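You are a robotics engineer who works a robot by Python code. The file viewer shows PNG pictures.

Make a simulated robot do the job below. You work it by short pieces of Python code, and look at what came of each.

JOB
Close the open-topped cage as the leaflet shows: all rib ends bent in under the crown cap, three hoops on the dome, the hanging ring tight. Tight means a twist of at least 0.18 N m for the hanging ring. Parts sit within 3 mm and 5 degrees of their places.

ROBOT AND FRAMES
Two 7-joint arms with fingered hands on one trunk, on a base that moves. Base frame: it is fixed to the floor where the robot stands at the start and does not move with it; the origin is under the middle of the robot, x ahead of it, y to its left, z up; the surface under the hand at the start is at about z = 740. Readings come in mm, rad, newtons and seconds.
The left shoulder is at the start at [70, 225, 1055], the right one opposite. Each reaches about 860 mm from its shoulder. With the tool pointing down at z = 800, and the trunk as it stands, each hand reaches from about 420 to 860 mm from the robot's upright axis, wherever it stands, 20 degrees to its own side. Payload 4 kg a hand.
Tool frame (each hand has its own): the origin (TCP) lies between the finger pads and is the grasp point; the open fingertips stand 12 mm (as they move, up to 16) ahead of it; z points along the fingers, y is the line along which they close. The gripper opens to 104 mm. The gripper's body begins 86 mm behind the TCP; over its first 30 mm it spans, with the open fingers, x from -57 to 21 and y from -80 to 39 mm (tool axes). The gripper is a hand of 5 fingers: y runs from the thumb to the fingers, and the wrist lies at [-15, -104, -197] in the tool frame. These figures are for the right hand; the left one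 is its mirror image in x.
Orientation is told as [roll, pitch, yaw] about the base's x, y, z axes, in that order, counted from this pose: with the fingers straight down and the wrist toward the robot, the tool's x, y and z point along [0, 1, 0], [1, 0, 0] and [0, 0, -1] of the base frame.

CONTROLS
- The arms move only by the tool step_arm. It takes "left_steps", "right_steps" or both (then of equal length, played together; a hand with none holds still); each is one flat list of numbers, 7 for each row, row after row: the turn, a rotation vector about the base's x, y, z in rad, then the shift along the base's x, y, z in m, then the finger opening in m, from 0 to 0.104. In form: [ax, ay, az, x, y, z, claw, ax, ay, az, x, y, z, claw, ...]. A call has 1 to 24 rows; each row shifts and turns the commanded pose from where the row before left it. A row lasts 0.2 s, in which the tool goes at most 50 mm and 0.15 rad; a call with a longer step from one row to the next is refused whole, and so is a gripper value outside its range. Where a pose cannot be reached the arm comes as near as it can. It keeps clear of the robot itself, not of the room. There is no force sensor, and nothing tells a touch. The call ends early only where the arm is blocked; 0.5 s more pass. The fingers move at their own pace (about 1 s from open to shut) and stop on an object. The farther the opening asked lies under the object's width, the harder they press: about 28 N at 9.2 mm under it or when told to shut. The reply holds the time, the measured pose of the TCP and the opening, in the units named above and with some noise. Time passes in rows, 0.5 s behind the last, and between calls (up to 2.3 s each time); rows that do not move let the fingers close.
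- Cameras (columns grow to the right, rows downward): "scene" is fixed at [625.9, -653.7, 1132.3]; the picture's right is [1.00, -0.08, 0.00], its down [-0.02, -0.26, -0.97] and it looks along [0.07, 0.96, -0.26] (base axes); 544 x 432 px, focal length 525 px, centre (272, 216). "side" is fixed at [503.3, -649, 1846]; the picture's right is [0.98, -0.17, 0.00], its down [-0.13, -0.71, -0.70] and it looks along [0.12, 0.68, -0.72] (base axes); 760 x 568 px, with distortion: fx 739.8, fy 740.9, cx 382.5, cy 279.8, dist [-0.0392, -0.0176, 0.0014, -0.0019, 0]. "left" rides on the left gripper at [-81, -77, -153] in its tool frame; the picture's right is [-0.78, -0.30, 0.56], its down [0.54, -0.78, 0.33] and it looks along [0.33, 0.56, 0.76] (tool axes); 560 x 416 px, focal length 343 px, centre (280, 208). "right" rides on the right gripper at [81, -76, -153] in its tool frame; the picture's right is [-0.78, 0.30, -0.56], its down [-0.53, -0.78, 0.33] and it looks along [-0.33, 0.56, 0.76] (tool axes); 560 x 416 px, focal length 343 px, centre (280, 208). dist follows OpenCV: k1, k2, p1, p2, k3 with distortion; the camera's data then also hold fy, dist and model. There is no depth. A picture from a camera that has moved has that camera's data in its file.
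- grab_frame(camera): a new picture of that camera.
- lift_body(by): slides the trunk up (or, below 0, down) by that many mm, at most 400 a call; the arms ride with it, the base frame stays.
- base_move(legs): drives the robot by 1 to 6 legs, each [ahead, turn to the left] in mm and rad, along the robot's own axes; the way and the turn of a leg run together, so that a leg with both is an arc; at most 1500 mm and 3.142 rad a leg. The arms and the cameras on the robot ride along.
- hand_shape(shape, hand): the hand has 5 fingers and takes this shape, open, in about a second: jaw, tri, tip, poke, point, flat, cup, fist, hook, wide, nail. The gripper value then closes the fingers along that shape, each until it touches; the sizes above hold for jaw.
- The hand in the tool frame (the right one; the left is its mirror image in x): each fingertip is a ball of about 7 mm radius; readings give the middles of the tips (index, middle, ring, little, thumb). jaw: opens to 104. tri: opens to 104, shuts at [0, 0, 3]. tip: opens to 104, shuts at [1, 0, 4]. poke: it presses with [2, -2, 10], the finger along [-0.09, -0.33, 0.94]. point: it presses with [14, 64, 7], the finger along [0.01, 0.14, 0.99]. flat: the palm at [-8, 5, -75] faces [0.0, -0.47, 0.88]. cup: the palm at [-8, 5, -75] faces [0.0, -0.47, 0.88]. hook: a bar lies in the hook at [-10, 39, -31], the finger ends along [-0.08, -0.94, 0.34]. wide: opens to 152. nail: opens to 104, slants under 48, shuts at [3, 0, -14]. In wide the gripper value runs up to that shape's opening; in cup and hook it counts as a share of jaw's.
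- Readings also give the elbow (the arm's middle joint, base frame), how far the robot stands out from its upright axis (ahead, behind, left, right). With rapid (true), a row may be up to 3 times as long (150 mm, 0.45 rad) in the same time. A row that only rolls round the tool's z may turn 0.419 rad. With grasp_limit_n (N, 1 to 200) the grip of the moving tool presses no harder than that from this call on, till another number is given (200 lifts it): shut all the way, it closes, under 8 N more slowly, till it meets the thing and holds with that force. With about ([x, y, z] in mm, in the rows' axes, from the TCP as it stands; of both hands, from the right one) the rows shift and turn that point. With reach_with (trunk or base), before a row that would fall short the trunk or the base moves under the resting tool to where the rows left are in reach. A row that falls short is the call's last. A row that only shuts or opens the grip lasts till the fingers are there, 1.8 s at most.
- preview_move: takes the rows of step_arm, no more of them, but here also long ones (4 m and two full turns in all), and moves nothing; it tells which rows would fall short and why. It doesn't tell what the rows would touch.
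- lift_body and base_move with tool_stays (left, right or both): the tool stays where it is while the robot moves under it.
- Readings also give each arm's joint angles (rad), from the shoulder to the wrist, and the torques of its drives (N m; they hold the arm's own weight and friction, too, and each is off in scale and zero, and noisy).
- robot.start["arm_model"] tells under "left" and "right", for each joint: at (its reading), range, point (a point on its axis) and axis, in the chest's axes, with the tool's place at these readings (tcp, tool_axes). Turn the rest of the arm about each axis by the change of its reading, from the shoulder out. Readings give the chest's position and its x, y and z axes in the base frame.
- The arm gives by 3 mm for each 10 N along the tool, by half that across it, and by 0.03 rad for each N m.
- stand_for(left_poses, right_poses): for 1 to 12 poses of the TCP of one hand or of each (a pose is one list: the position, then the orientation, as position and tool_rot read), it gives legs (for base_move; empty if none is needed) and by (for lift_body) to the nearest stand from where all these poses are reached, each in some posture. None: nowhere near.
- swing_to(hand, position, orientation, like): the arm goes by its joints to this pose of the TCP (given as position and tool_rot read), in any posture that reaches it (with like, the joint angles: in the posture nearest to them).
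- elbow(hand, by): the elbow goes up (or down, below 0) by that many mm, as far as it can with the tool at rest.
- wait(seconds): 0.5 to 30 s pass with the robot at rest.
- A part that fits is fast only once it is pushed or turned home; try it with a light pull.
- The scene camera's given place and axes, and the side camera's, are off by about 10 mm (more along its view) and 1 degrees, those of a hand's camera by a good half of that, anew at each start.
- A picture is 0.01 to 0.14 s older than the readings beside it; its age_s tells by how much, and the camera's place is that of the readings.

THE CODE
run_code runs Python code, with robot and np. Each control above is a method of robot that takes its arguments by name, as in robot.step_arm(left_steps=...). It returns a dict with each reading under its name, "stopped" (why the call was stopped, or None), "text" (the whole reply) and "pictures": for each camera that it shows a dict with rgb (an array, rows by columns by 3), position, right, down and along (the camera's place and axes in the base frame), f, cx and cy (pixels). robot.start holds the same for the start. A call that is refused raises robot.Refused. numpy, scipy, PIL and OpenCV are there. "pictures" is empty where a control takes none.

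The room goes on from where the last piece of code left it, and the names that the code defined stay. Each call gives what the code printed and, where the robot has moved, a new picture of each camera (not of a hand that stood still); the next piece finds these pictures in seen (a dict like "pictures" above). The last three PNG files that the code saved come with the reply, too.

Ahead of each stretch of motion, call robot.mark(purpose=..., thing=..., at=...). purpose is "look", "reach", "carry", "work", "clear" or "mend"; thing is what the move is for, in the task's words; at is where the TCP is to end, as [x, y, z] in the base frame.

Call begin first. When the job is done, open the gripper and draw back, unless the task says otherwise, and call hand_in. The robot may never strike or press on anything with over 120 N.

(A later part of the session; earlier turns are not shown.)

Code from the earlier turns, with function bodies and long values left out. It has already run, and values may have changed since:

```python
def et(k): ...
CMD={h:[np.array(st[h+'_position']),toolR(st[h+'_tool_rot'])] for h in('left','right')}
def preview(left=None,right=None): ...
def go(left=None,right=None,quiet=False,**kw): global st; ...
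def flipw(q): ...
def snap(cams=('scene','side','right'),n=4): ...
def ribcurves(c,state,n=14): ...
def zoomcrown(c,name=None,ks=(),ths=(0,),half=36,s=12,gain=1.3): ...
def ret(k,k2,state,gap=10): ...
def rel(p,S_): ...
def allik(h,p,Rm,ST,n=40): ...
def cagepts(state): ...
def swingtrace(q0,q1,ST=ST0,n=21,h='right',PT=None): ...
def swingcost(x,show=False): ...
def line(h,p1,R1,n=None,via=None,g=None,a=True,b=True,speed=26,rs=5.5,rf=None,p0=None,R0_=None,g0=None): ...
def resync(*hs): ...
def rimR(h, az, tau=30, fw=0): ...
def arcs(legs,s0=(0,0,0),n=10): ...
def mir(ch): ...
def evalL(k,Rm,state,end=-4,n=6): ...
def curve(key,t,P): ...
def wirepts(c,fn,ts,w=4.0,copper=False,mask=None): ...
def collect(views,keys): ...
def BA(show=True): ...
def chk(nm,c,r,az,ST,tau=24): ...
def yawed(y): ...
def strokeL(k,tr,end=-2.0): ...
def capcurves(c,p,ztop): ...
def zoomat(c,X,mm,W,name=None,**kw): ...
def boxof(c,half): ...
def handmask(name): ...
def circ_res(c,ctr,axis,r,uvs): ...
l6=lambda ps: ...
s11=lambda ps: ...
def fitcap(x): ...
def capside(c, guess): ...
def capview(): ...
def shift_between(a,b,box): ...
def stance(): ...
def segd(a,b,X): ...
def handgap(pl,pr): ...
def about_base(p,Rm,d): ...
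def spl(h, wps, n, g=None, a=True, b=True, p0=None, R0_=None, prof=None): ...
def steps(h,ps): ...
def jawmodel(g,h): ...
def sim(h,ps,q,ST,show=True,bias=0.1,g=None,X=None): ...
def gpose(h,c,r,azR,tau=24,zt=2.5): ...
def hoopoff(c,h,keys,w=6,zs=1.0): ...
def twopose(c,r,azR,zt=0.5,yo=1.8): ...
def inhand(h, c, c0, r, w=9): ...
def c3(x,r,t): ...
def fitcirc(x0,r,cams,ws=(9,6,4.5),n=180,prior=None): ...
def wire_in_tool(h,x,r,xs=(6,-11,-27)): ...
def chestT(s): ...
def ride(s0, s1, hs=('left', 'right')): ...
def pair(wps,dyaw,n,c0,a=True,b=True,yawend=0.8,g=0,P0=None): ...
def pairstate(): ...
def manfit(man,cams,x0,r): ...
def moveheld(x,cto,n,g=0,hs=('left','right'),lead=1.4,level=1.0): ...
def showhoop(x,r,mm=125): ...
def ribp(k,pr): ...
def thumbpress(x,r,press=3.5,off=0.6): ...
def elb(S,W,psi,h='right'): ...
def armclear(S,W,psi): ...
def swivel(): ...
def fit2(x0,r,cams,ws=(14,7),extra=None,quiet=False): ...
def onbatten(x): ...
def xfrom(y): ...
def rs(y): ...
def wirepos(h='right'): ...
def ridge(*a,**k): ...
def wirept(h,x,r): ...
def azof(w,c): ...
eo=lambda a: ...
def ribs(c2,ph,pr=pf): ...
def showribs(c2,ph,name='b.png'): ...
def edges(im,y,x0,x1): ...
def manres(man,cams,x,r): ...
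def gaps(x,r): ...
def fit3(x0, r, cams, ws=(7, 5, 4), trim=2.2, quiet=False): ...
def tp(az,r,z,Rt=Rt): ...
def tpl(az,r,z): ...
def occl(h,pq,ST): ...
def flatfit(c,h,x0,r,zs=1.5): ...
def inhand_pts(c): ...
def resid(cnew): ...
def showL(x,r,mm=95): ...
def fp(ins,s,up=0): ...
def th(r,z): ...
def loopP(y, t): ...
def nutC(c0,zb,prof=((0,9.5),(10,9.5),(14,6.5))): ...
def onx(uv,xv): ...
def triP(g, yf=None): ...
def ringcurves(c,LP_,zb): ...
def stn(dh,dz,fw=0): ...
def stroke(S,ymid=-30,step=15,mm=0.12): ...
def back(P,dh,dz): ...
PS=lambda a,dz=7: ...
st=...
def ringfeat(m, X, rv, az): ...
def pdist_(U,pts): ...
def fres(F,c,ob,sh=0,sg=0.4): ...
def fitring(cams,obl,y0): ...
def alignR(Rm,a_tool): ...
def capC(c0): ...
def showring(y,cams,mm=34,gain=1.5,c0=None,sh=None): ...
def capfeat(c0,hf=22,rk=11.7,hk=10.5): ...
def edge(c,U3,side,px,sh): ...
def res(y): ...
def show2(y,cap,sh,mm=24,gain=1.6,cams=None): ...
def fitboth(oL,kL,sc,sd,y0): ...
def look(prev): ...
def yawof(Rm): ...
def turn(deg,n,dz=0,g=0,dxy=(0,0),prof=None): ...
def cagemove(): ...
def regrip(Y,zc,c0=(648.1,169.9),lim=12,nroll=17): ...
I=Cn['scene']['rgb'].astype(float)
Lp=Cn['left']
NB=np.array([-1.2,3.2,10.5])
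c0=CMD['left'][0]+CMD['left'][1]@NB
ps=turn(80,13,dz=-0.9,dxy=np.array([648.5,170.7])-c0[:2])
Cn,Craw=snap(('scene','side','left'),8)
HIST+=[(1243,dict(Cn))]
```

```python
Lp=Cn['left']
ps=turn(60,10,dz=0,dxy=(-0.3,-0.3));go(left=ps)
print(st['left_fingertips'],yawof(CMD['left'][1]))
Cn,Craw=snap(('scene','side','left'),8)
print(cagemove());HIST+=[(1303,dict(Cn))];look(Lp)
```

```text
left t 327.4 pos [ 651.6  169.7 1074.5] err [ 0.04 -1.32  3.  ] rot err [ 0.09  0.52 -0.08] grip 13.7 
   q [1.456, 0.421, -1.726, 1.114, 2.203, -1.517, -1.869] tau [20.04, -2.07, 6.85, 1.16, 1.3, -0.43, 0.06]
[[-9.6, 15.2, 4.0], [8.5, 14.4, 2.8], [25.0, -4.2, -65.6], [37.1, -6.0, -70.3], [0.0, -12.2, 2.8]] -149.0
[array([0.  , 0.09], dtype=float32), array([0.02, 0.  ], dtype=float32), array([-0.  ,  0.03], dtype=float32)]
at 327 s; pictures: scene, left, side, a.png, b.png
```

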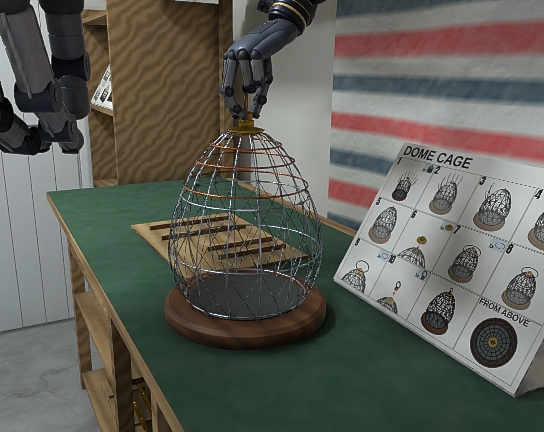

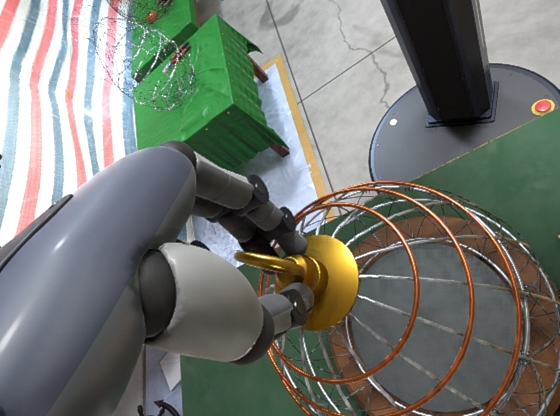

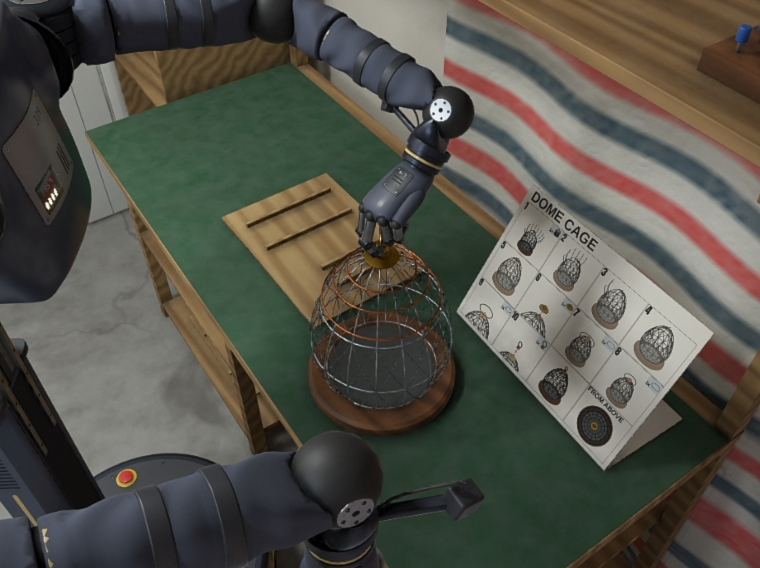

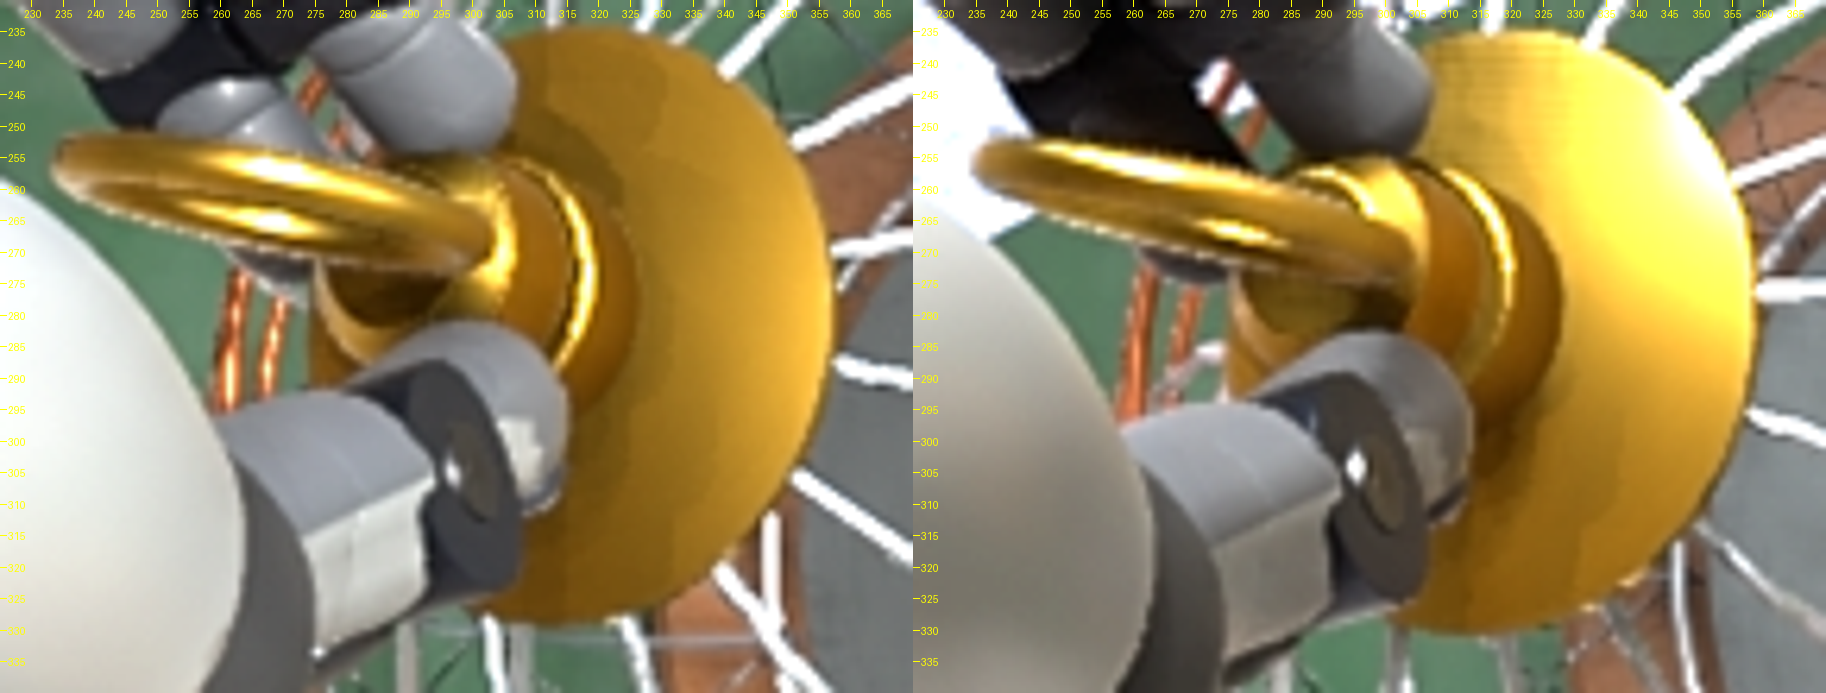

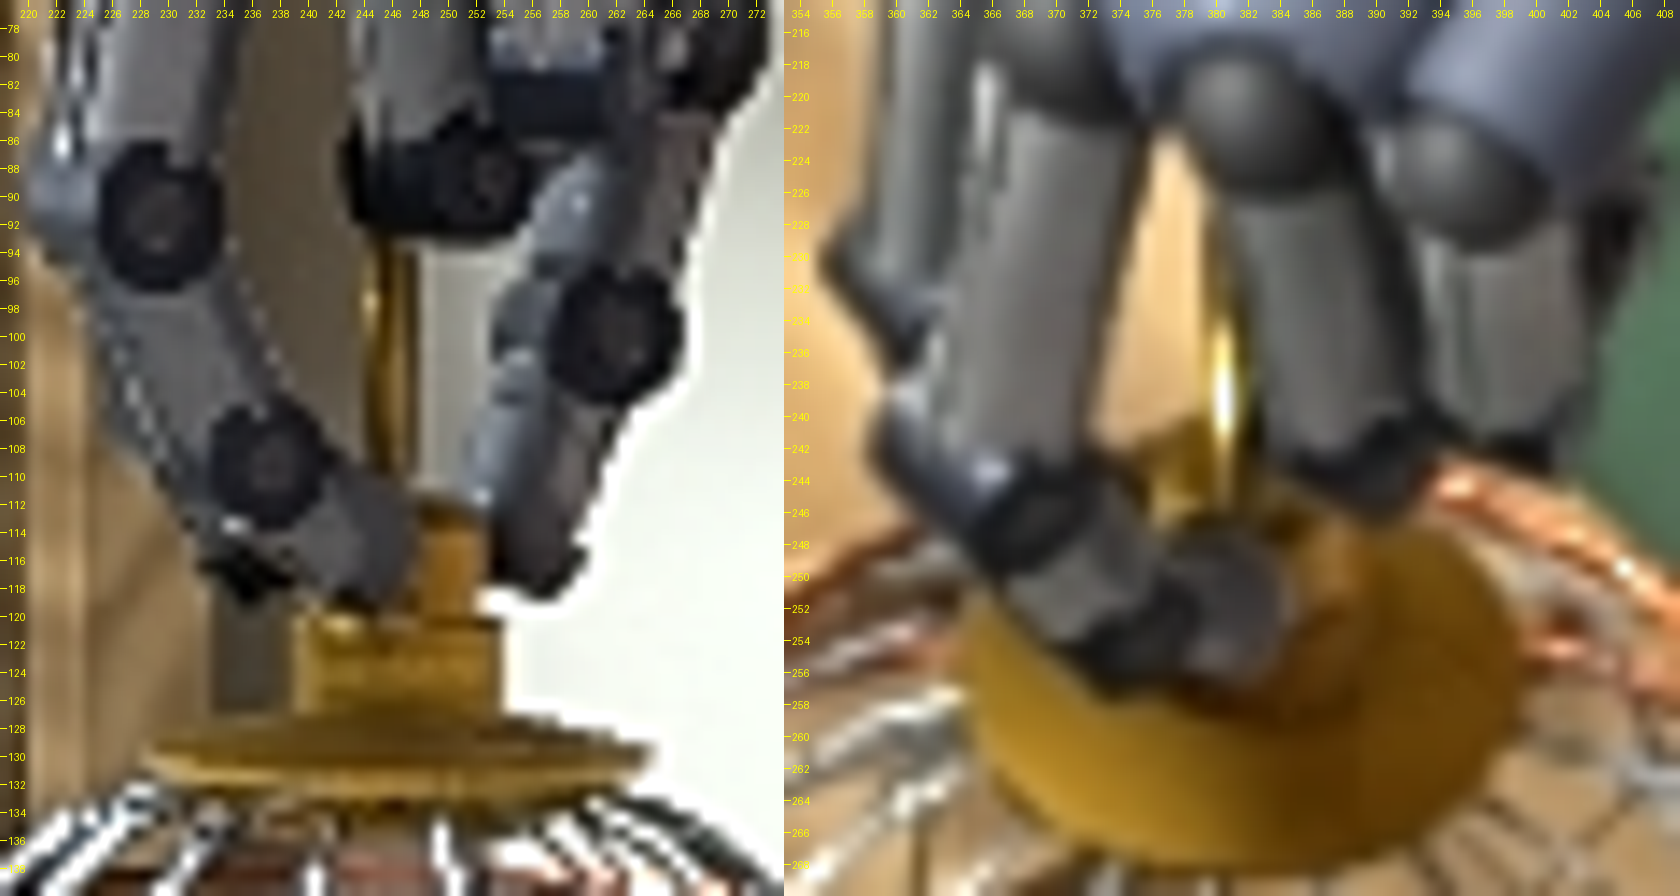

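```python
Lp=Cn['left']
ps=turn(56,9,dz=0,dxy=(0,-0.4));go(left=ps)
print(st['left_fingertips'],yawof(CMD['left'][1]))
Cn,Craw=snap(('scene','side','left'),12)
print(cagemove());HIST+=[(1359,dict(Cn))];look(Lp)
for a,c_ in HIST:
    if a in(538,805,1093,1359):
        I=c_['scene']['rgb'].astype(float);print(a,'crease R',I[109:116,244:249,0].mean(1).round(),' bottom R',I[117:123,245:248,0].mean(1).round(),'flange',I[126:136,259:262,2].mean(1).round())
```

```text
left t 329.8 pos [ 650.6  164.2 1074.2] err [ 0.01 -3.36  2.7 ] rot err [ 0.24  0.65 -0.19] grip 12.7 
   q [1.487, 0.154, -1.829, 0.941, 1.962, -1.892, -2.662] tau [19.55, -1.35, 5.24, -0.43, 0.59, -0.87, -0.02]
[[-8.8, 16.2, 4.3], [8.4, 14.0, 4.0], [25.0, -4.2, -65.6], [37.1, -6.0, -70.3], [-1.0, -12.5, 2.3]] 155.00000000000003
[array([0.01, 0.08], dtype=float32), array([-0.  ,  0.01], dtype=float32), array([-0.01,  0.01], dtype=float32)]
538 crease R [43. 32. 32. 70. 83. 84. 83.]  bottom R [87. 88. 56. 45. 91. 88.] flange [163. 177.  72.  33.  28.  44.  18.  77.  48.  81.]
805 crease R [26. 43. 39. 39. 98. 93. 91.]  bottom R [92. 90. 82. 73. 87. 86.] flange [163. 177.  71.  30.  28.  49.  17.  76.  48.  80.]
1093 crease R [39. 45. 28. 29. 68. 81. 82.]  bottom R [84. 88. 91. 66. 89. 86.] flange [164. 178.  69.  33.  27.  49.  17.  76.  62.  78.]
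1359 crease R [73. 17. 33. 31. 33. 87. 83.]  bottom R [86. 86. 88. 91. 86. 85.] flange [163. 178.  69.  33.  27.  50.  17.  76.  61.  74.]
at 330 s; pictures: scene, left, side, a.png, b.png
```

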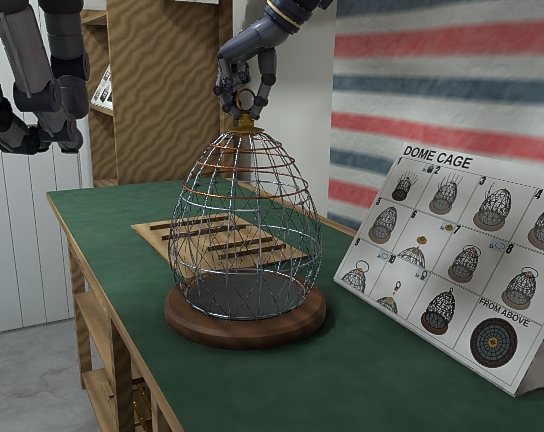

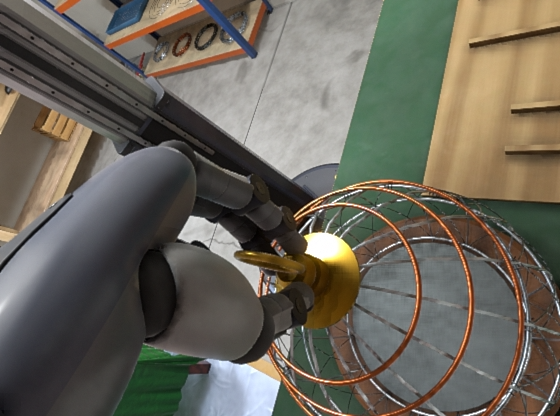

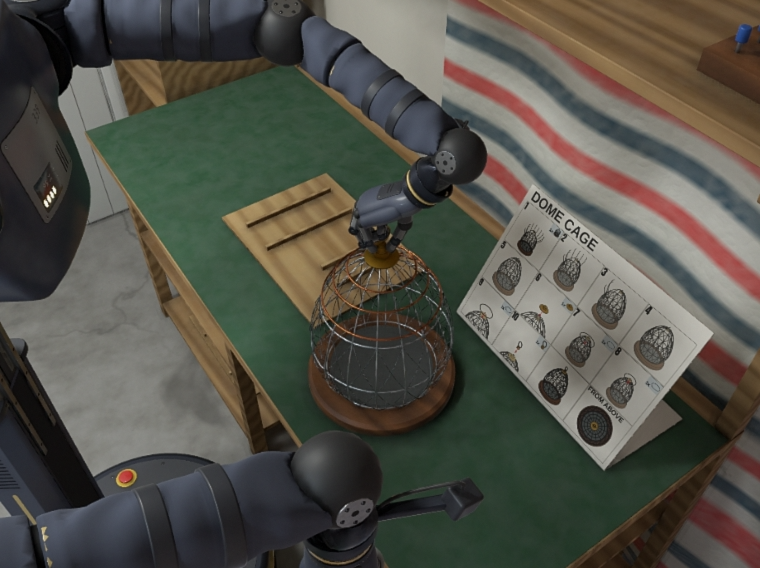

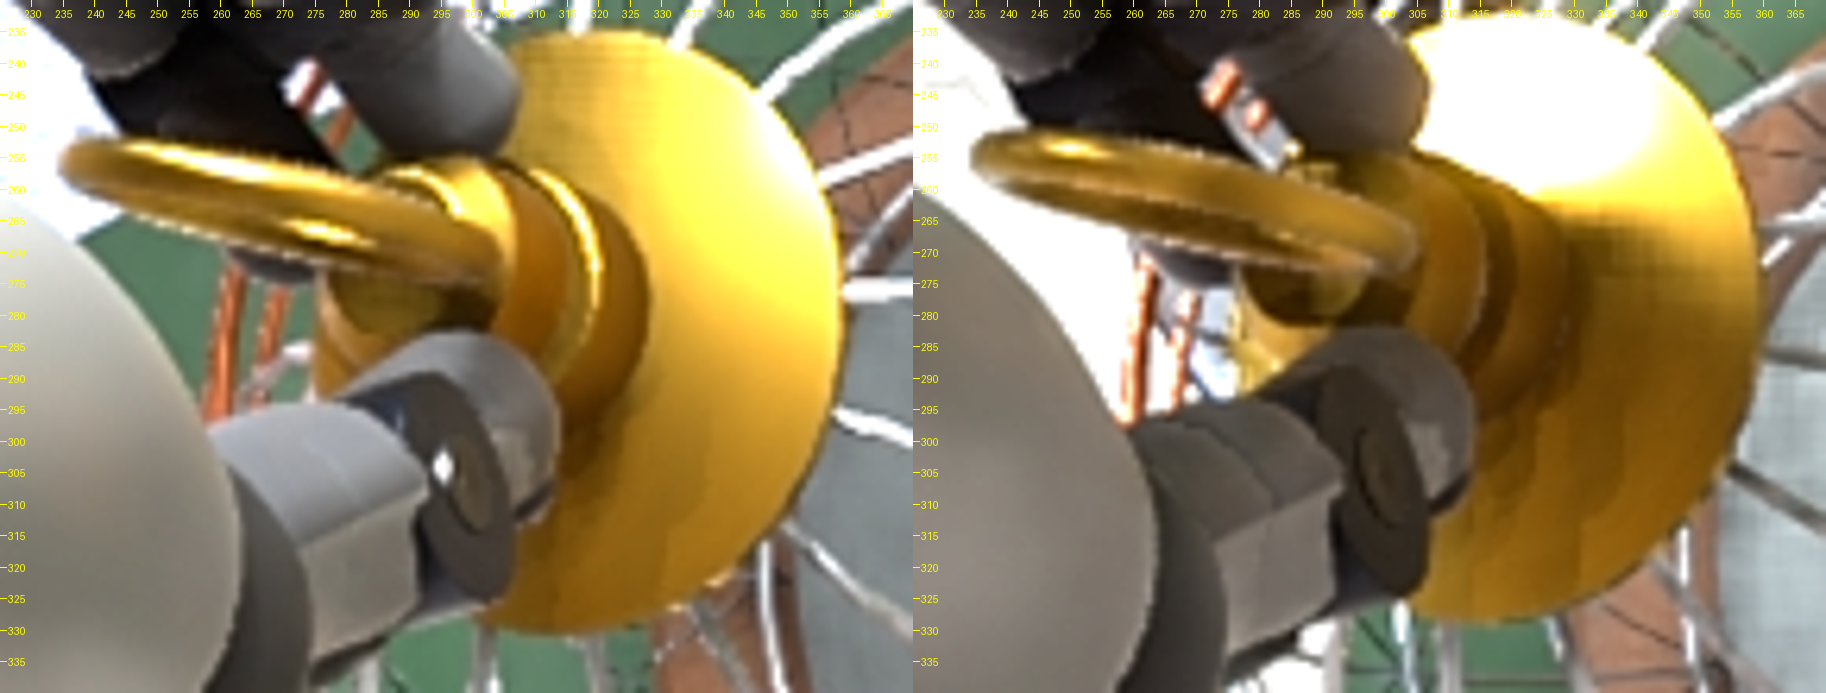

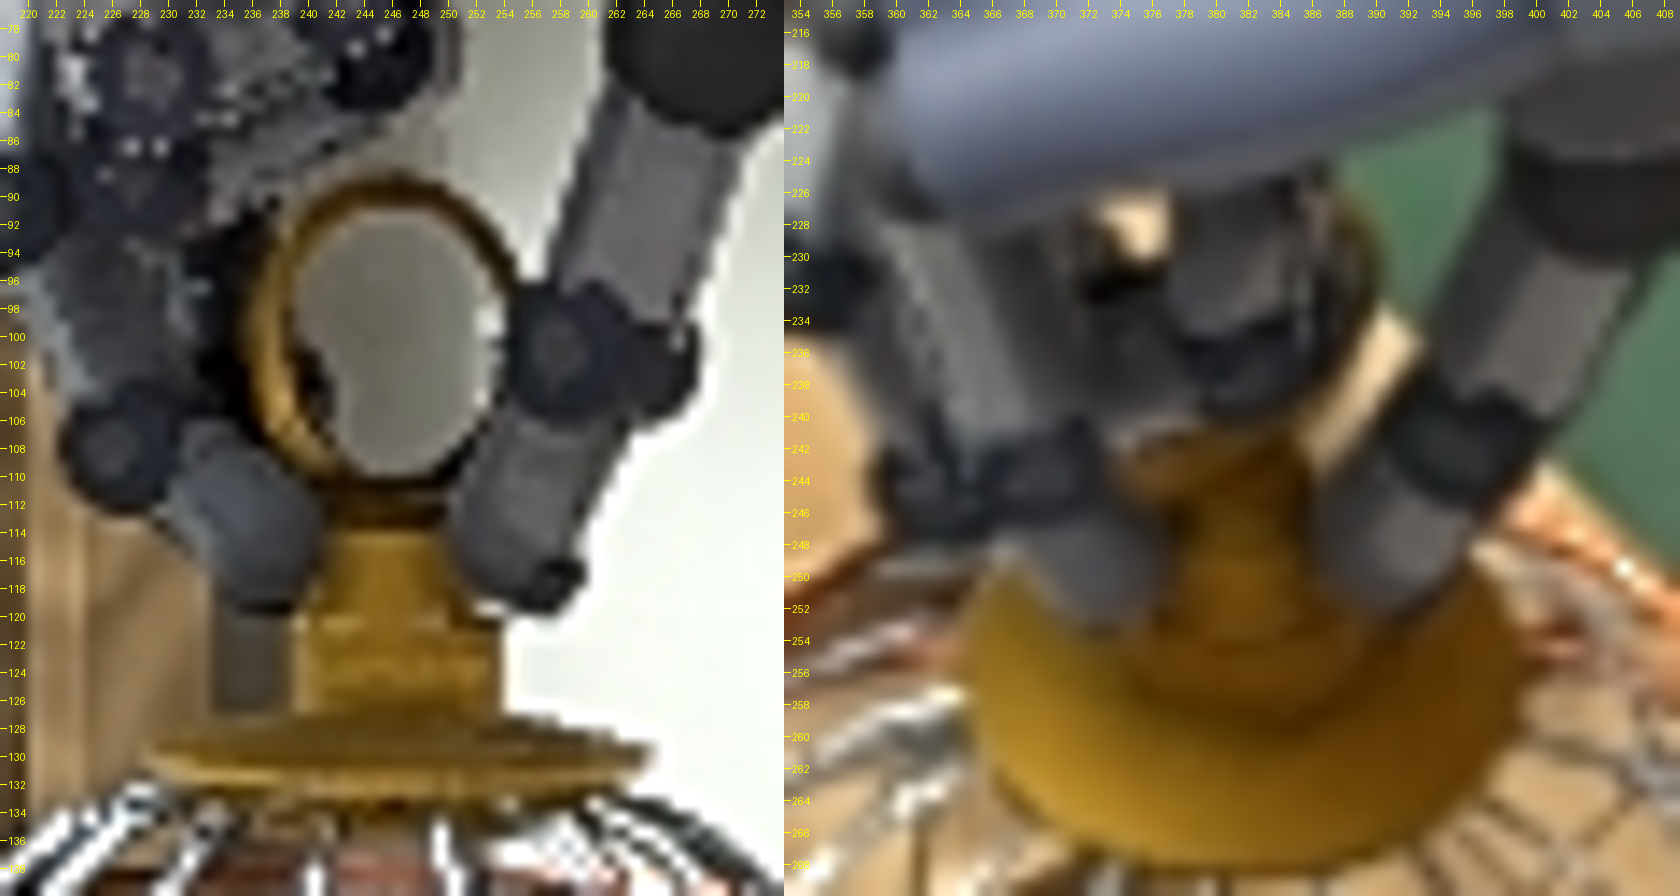

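```python
NB=np.array([-0.6,3.0,10.5])
regrip(-14,1071.2,c0=(648.5,170.9),nroll=13)
print(st['left_fingertips'])
Cn,Craw=snap(('scene','side','left'),4);Lp=Cn['left'];print(cagemove())
if st['left_grip_width']>9 and max(np.abs(x).max() for x in cagemove())<0.3:
    robot.mark(purpose='work',thing='hanging ring',at=[649,173,1074])
    c0=CMD['left'][0]+CMD['left'][1]@NB
    ps=turn(70,12,dz=0,dxy=np.array([648.4,170.5])-c0[:2]);print(preview(left=ps))
    go(left=ps)
    print(st['left_fingertips'],yawof(CMD['left'][1]))
    Cn,Craw=snap(('scene','side','left'),8)
    print(cagemove());HIST+=[(1429,dict(Cn))]
look(Lp)
```

```text
every row is in reach 20.106936546006008
left t 336.7 pos [ 644.5  170.6 1075. ] err [-1.23 -1.61  3.8 ] rot err [-0.46 -0.18 -0.21] grip 16.2 
   q [1.492, 0.709, -1.836, 2.021, 0.705, -1.154, 1.456] tau [16.71, -0.56, 7.68, 0.86, -0.7, 0.29, 0.05]
[[-8.4, 16.2, 4.0], [9.0, 16.2, 2.6], [25.8, -7.3, -62.3], [35.9, -8.3, -68.1], [0.2, -11.2, 1.5]]
[array([-0.02,  0.08], dtype=float32), array([-0.02,  0.01], dtype=float32), array([-0.02,  0.01], dtype=float32)]
every row is in reach
left t 339.6 pos [ 647.9  173.7 1074.8] err [-0.78  0.15  3.6 ] rot err [-0.32  0.31 -0.4 ] grip 15.4 
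   q [1.538, 0.766, -1.868, 1.67, 1.925, -0.695, -0.672] tau [16.8, -1.77, 8.42, 0.48, 0.57, 1.27, 0.01]
[[-7.8, 15.7, 4.2], [9.0, 16.2, 2.6], [24.5, -5.2, -66.2], [37.0, -4.8, -70.2], [0.3, -12.0, 1.5]] -84.0
[array([-0.02,  0.07], dtype=float32), array([-0.03,  0.01], dtype=float32), array([-0.02,  0.02], dtype=float32)]
at 340 s; pictures: scene, left, side, a.png, b.png
```

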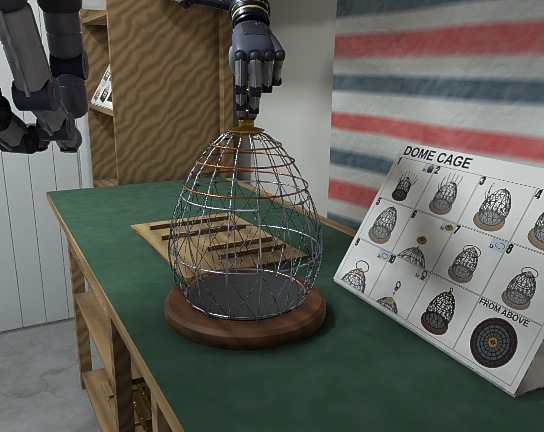

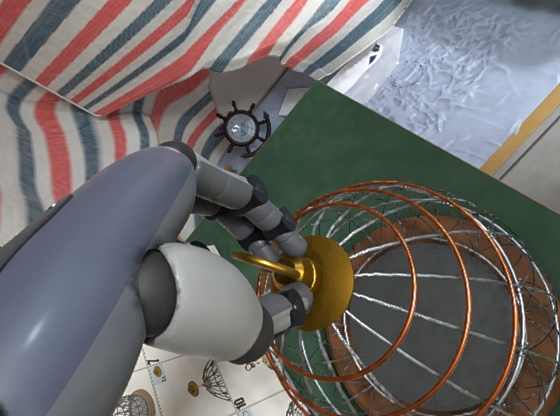

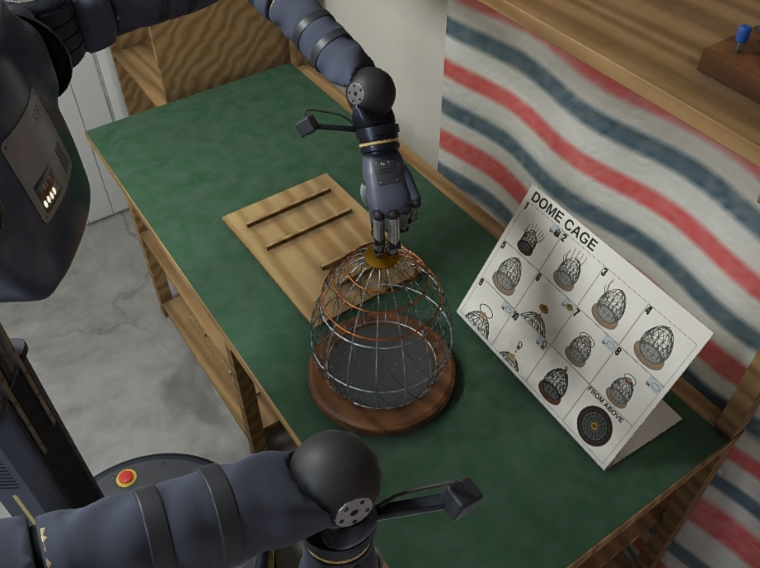

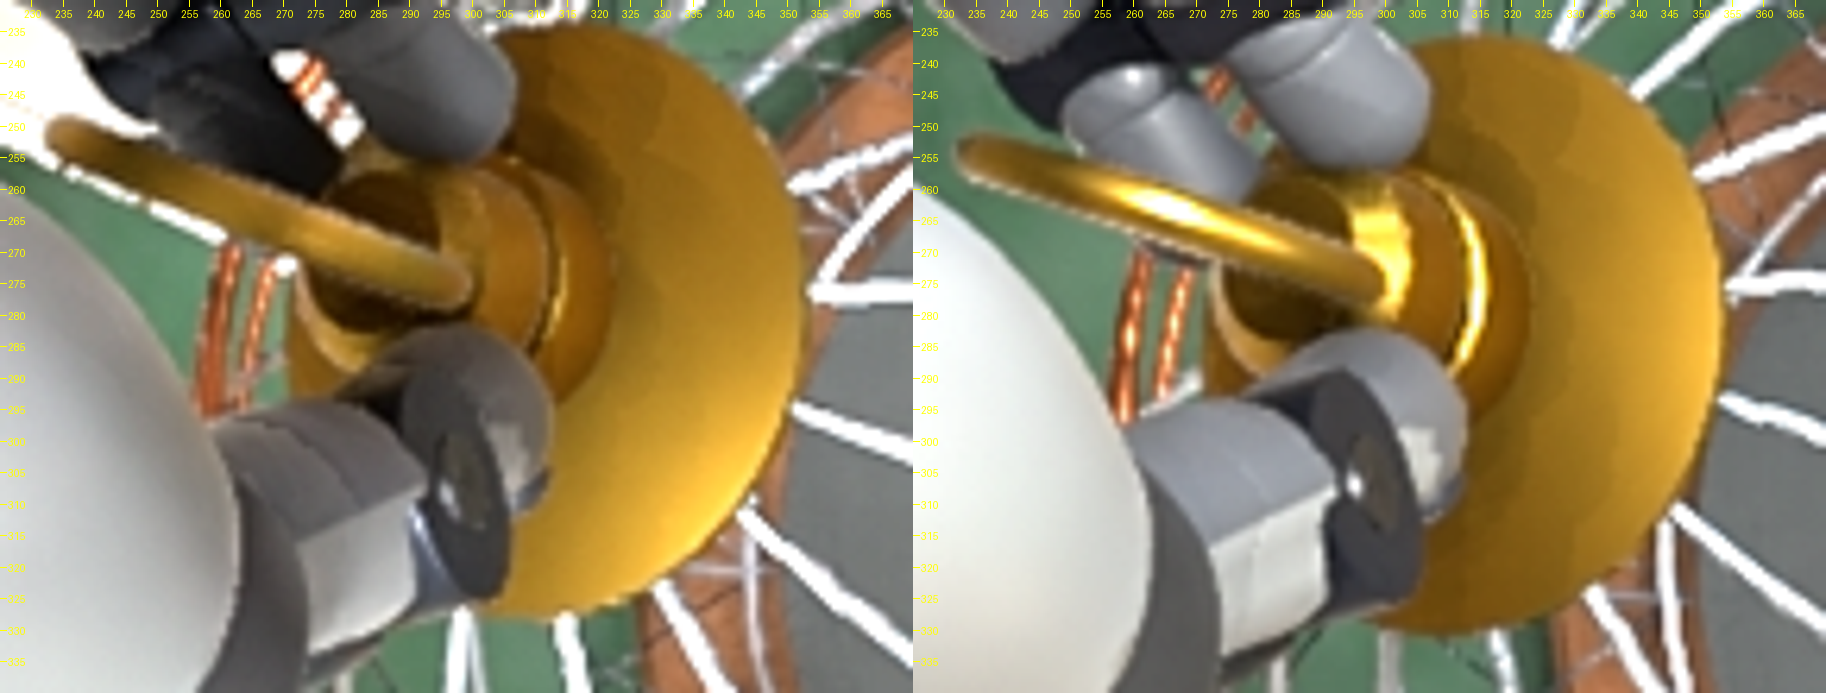

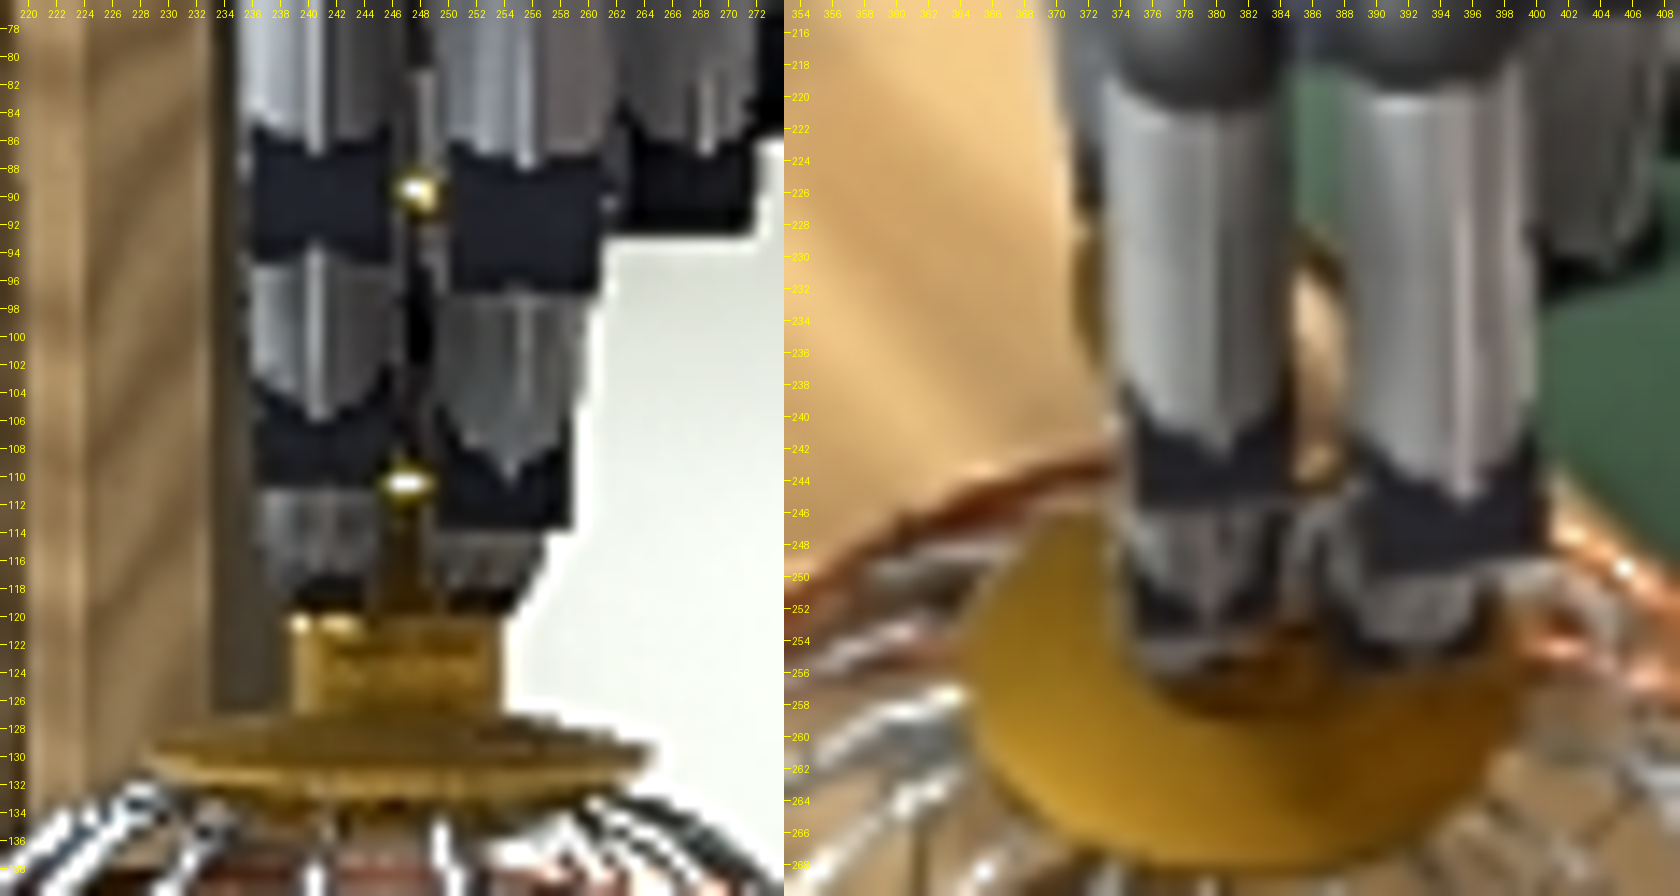

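```python
Lp=Cn['left'];NB=np.array([-0.3,3.0,10.5]);c0=CMD['left'][0]+CMD['left'][1]@NB
ps=turn(65,11,dz=0,dxy=np.array([648.4,170.2])-c0[:2]);go(left=ps)
print(st['left_fingertips'],yawof(CMD['left'][1]))
Cn,Craw=snap(('scene','side','left'),8)
print(cagemove());HIST+=[(1494,dict(Cn))];look(Lp)
```

```text
left t 342.1 pos [ 651.   170.7 1073.8] err [-0.13 -0.79  2.6 ] rot err [-0.02  0.26 -0.03] grip 14.5 
   q [1.436, 0.428, -1.698, 1.121, 2.175, -1.518, -1.862] tau [19.6, -2.22, 6.64, 1.18, 1.2, 0.05, -0.05]
[[-7.8, 15.7, 4.2], [9.1, 14.8, 3.1], [24.5, -5.2, -66.2], [37.0, -4.8, -70.2], [0.4, -11.5, 2.3]] -149.0
[array([-0.01,  0.08], dtype=float32), array([-0.  ,  0.01], dtype=float32), array([-0.02,  0.01], dtype=float32)]
at 342 s; pictures: scene, left, side, a.png, b.png
```

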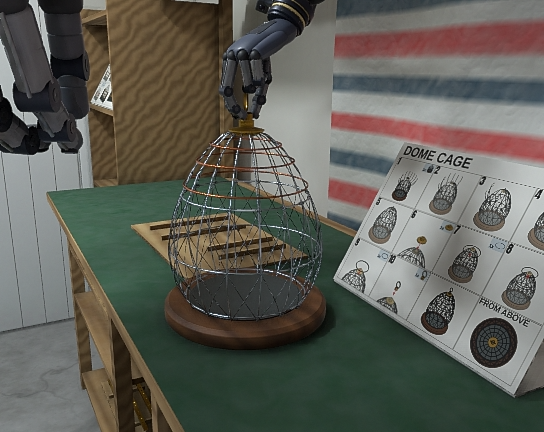

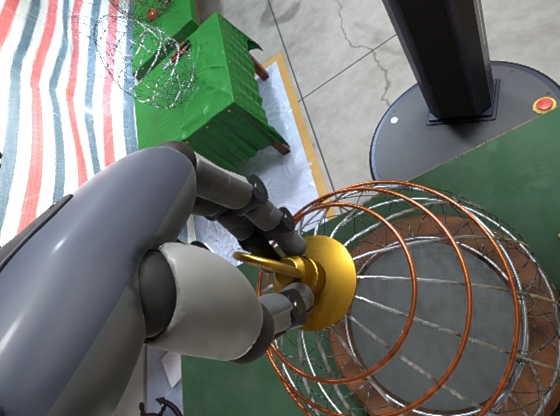

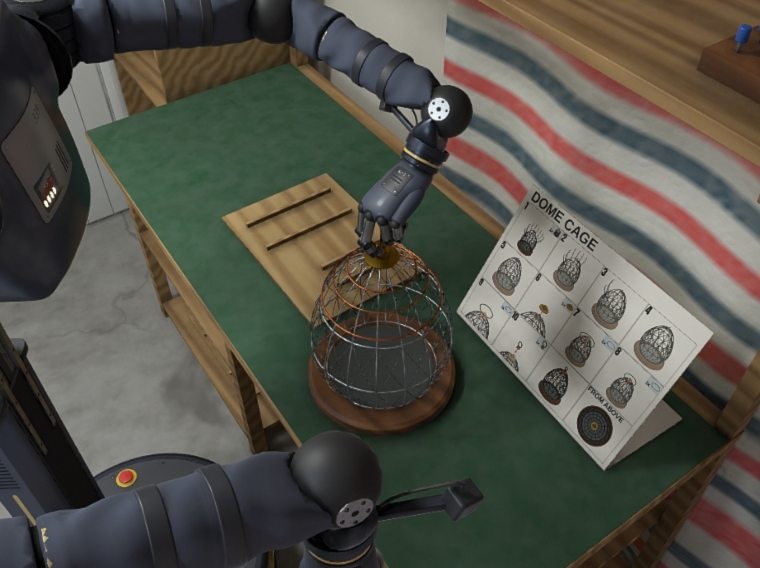

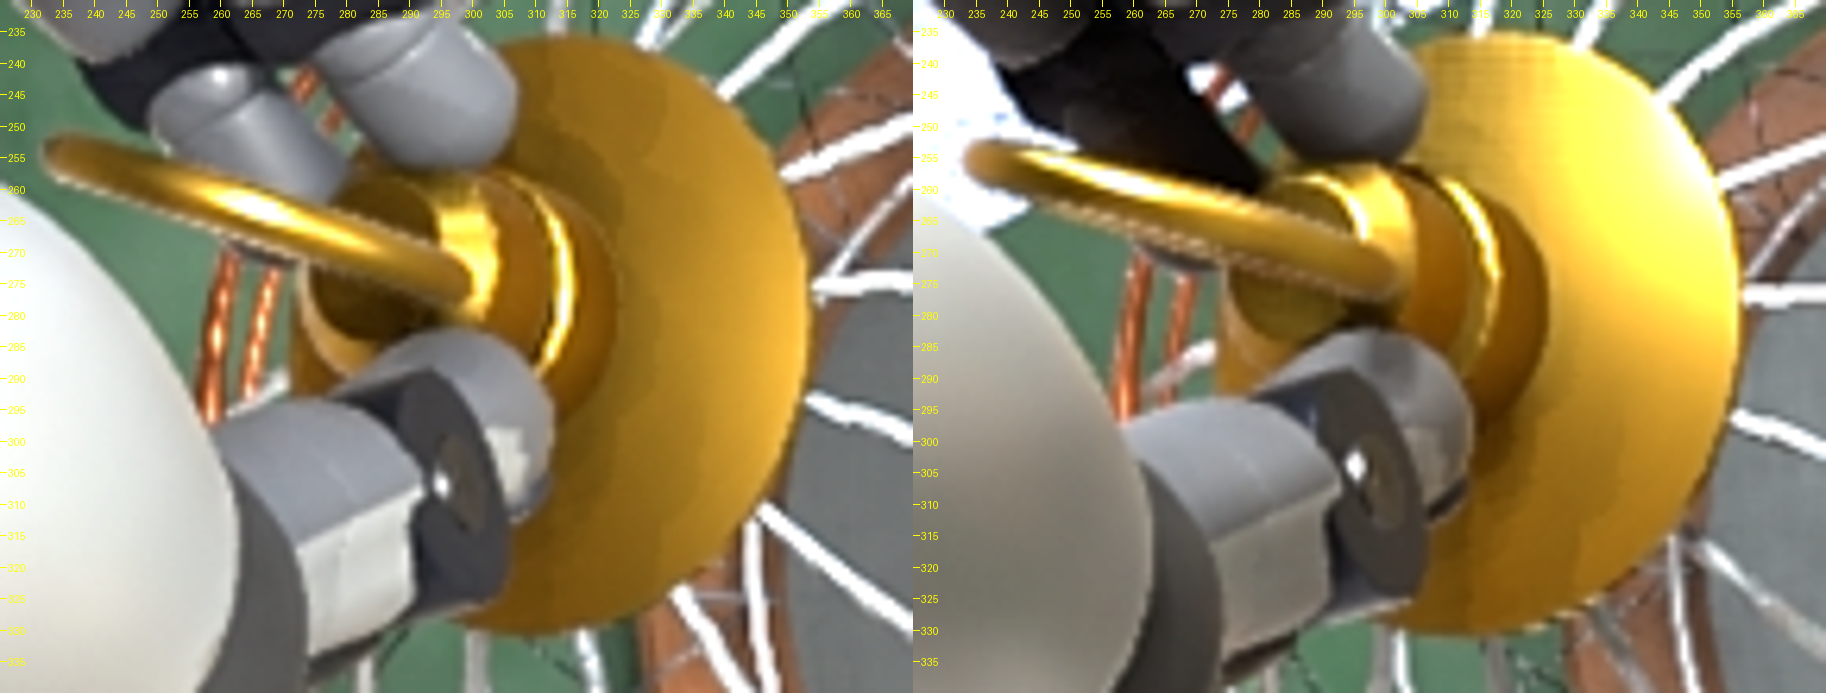

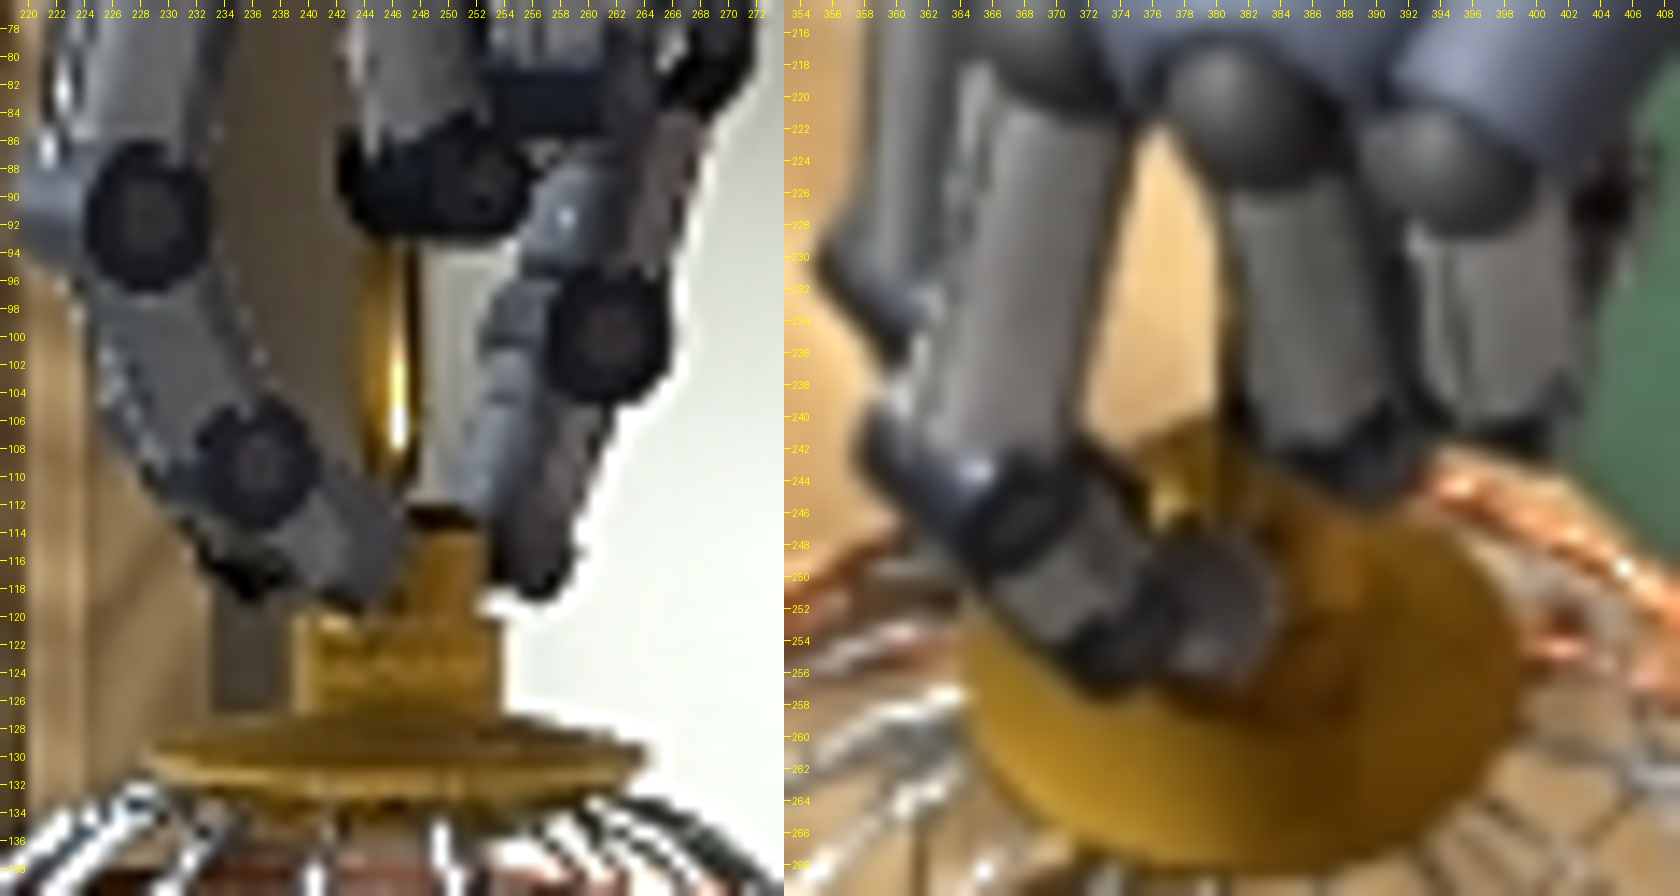

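```python
Lp=Cn['left']
ps=turn(56,9,dz=0.2,dxy=(0,-0.3));go(left=ps)
print(st['left_fingertips'],yawof(CMD['left'][1]))
Cn,Craw=snap(('scene','side','left'),12)
print(cagemove());HIST+=[(1550,dict(Cn))];look(Lp)
def heights():
  for a,c_ in HIST:
    if a in(805,1093,1359) or a>=1550:
        I=c_['scene']['rgb'].astype(float);print(a,'top',I[86:94,245:247,2].mean(1).round(),'crease R',I[109:117,244:249,0].mean(1).round(),' bottom R',I[118:123,245:248,0].mean(1).round(),'flange',I[126:136,259:262,2].mean(1).round())
heights()
```

```text
left t 344.5 pos [ 649.9  165.2 1075. ] err [-1.09 -3.16  3.6 ] rot err [-0.04  0.46 -0.47] grip 11.9 
   q [1.499, 0.161, -1.824, 0.96, 1.963, -1.894, -2.655] tau [19.58, -0.17, 4.63, -1.41, -0.04, -1.62, 0.06]
[[-9.2, 16.6, 4.3], [9.1, 12.0, 3.4], [24.5, -5.2, -66.2], [37.0, -4.8, -70.2], [3.7, -9.8, 2.3]] 155.0
[array([-0.  ,  0.05], dtype=float32), array([-0.04,  0.01], dtype=float32), array([-0.03,  0.02], dtype=float32)]
805 top [71. 39.  0. 13. 78. 68. 66. 66.] crease R [26. 43. 39. 39. 98. 93. 91. 90.]  bottom R [90. 82. 73. 87. 86.] flange [163. 177.  71.  30.  28.  49.  17.  76.  48.  80.]
1093 top [64. 58. 25. 25. 34. 73. 70. 69.] crease R [39. 45. 28. 29. 68. 81. 82. 82.]  bottom R [88. 91. 66. 89. 86.] flange [164. 178.  69.  33.  27.  49.  17.  76.  62.  78.]
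1359 top [67. 62. 28.  2. 16. 72. 64. 64.] crease R [73. 17. 33. 31. 33. 87. 83. 82.]  bottom R [86. 88. 91. 86. 85.] flange [163. 178.  69.  33.  27.  50.  17.  76.  61.  74.]
1550 top [66. 66. 60.  7. 34. 56. 66. 68.] crease R [72. 42. 41. 34. 35. 62. 63. 64.]  bottom R [68. 81. 83. 85. 82.] flange [163. 176.  80.  34.  28.  50.  20.  74.  61.  74.]
at 344 s; pictures: scene, left, side, a.png, b.png
```

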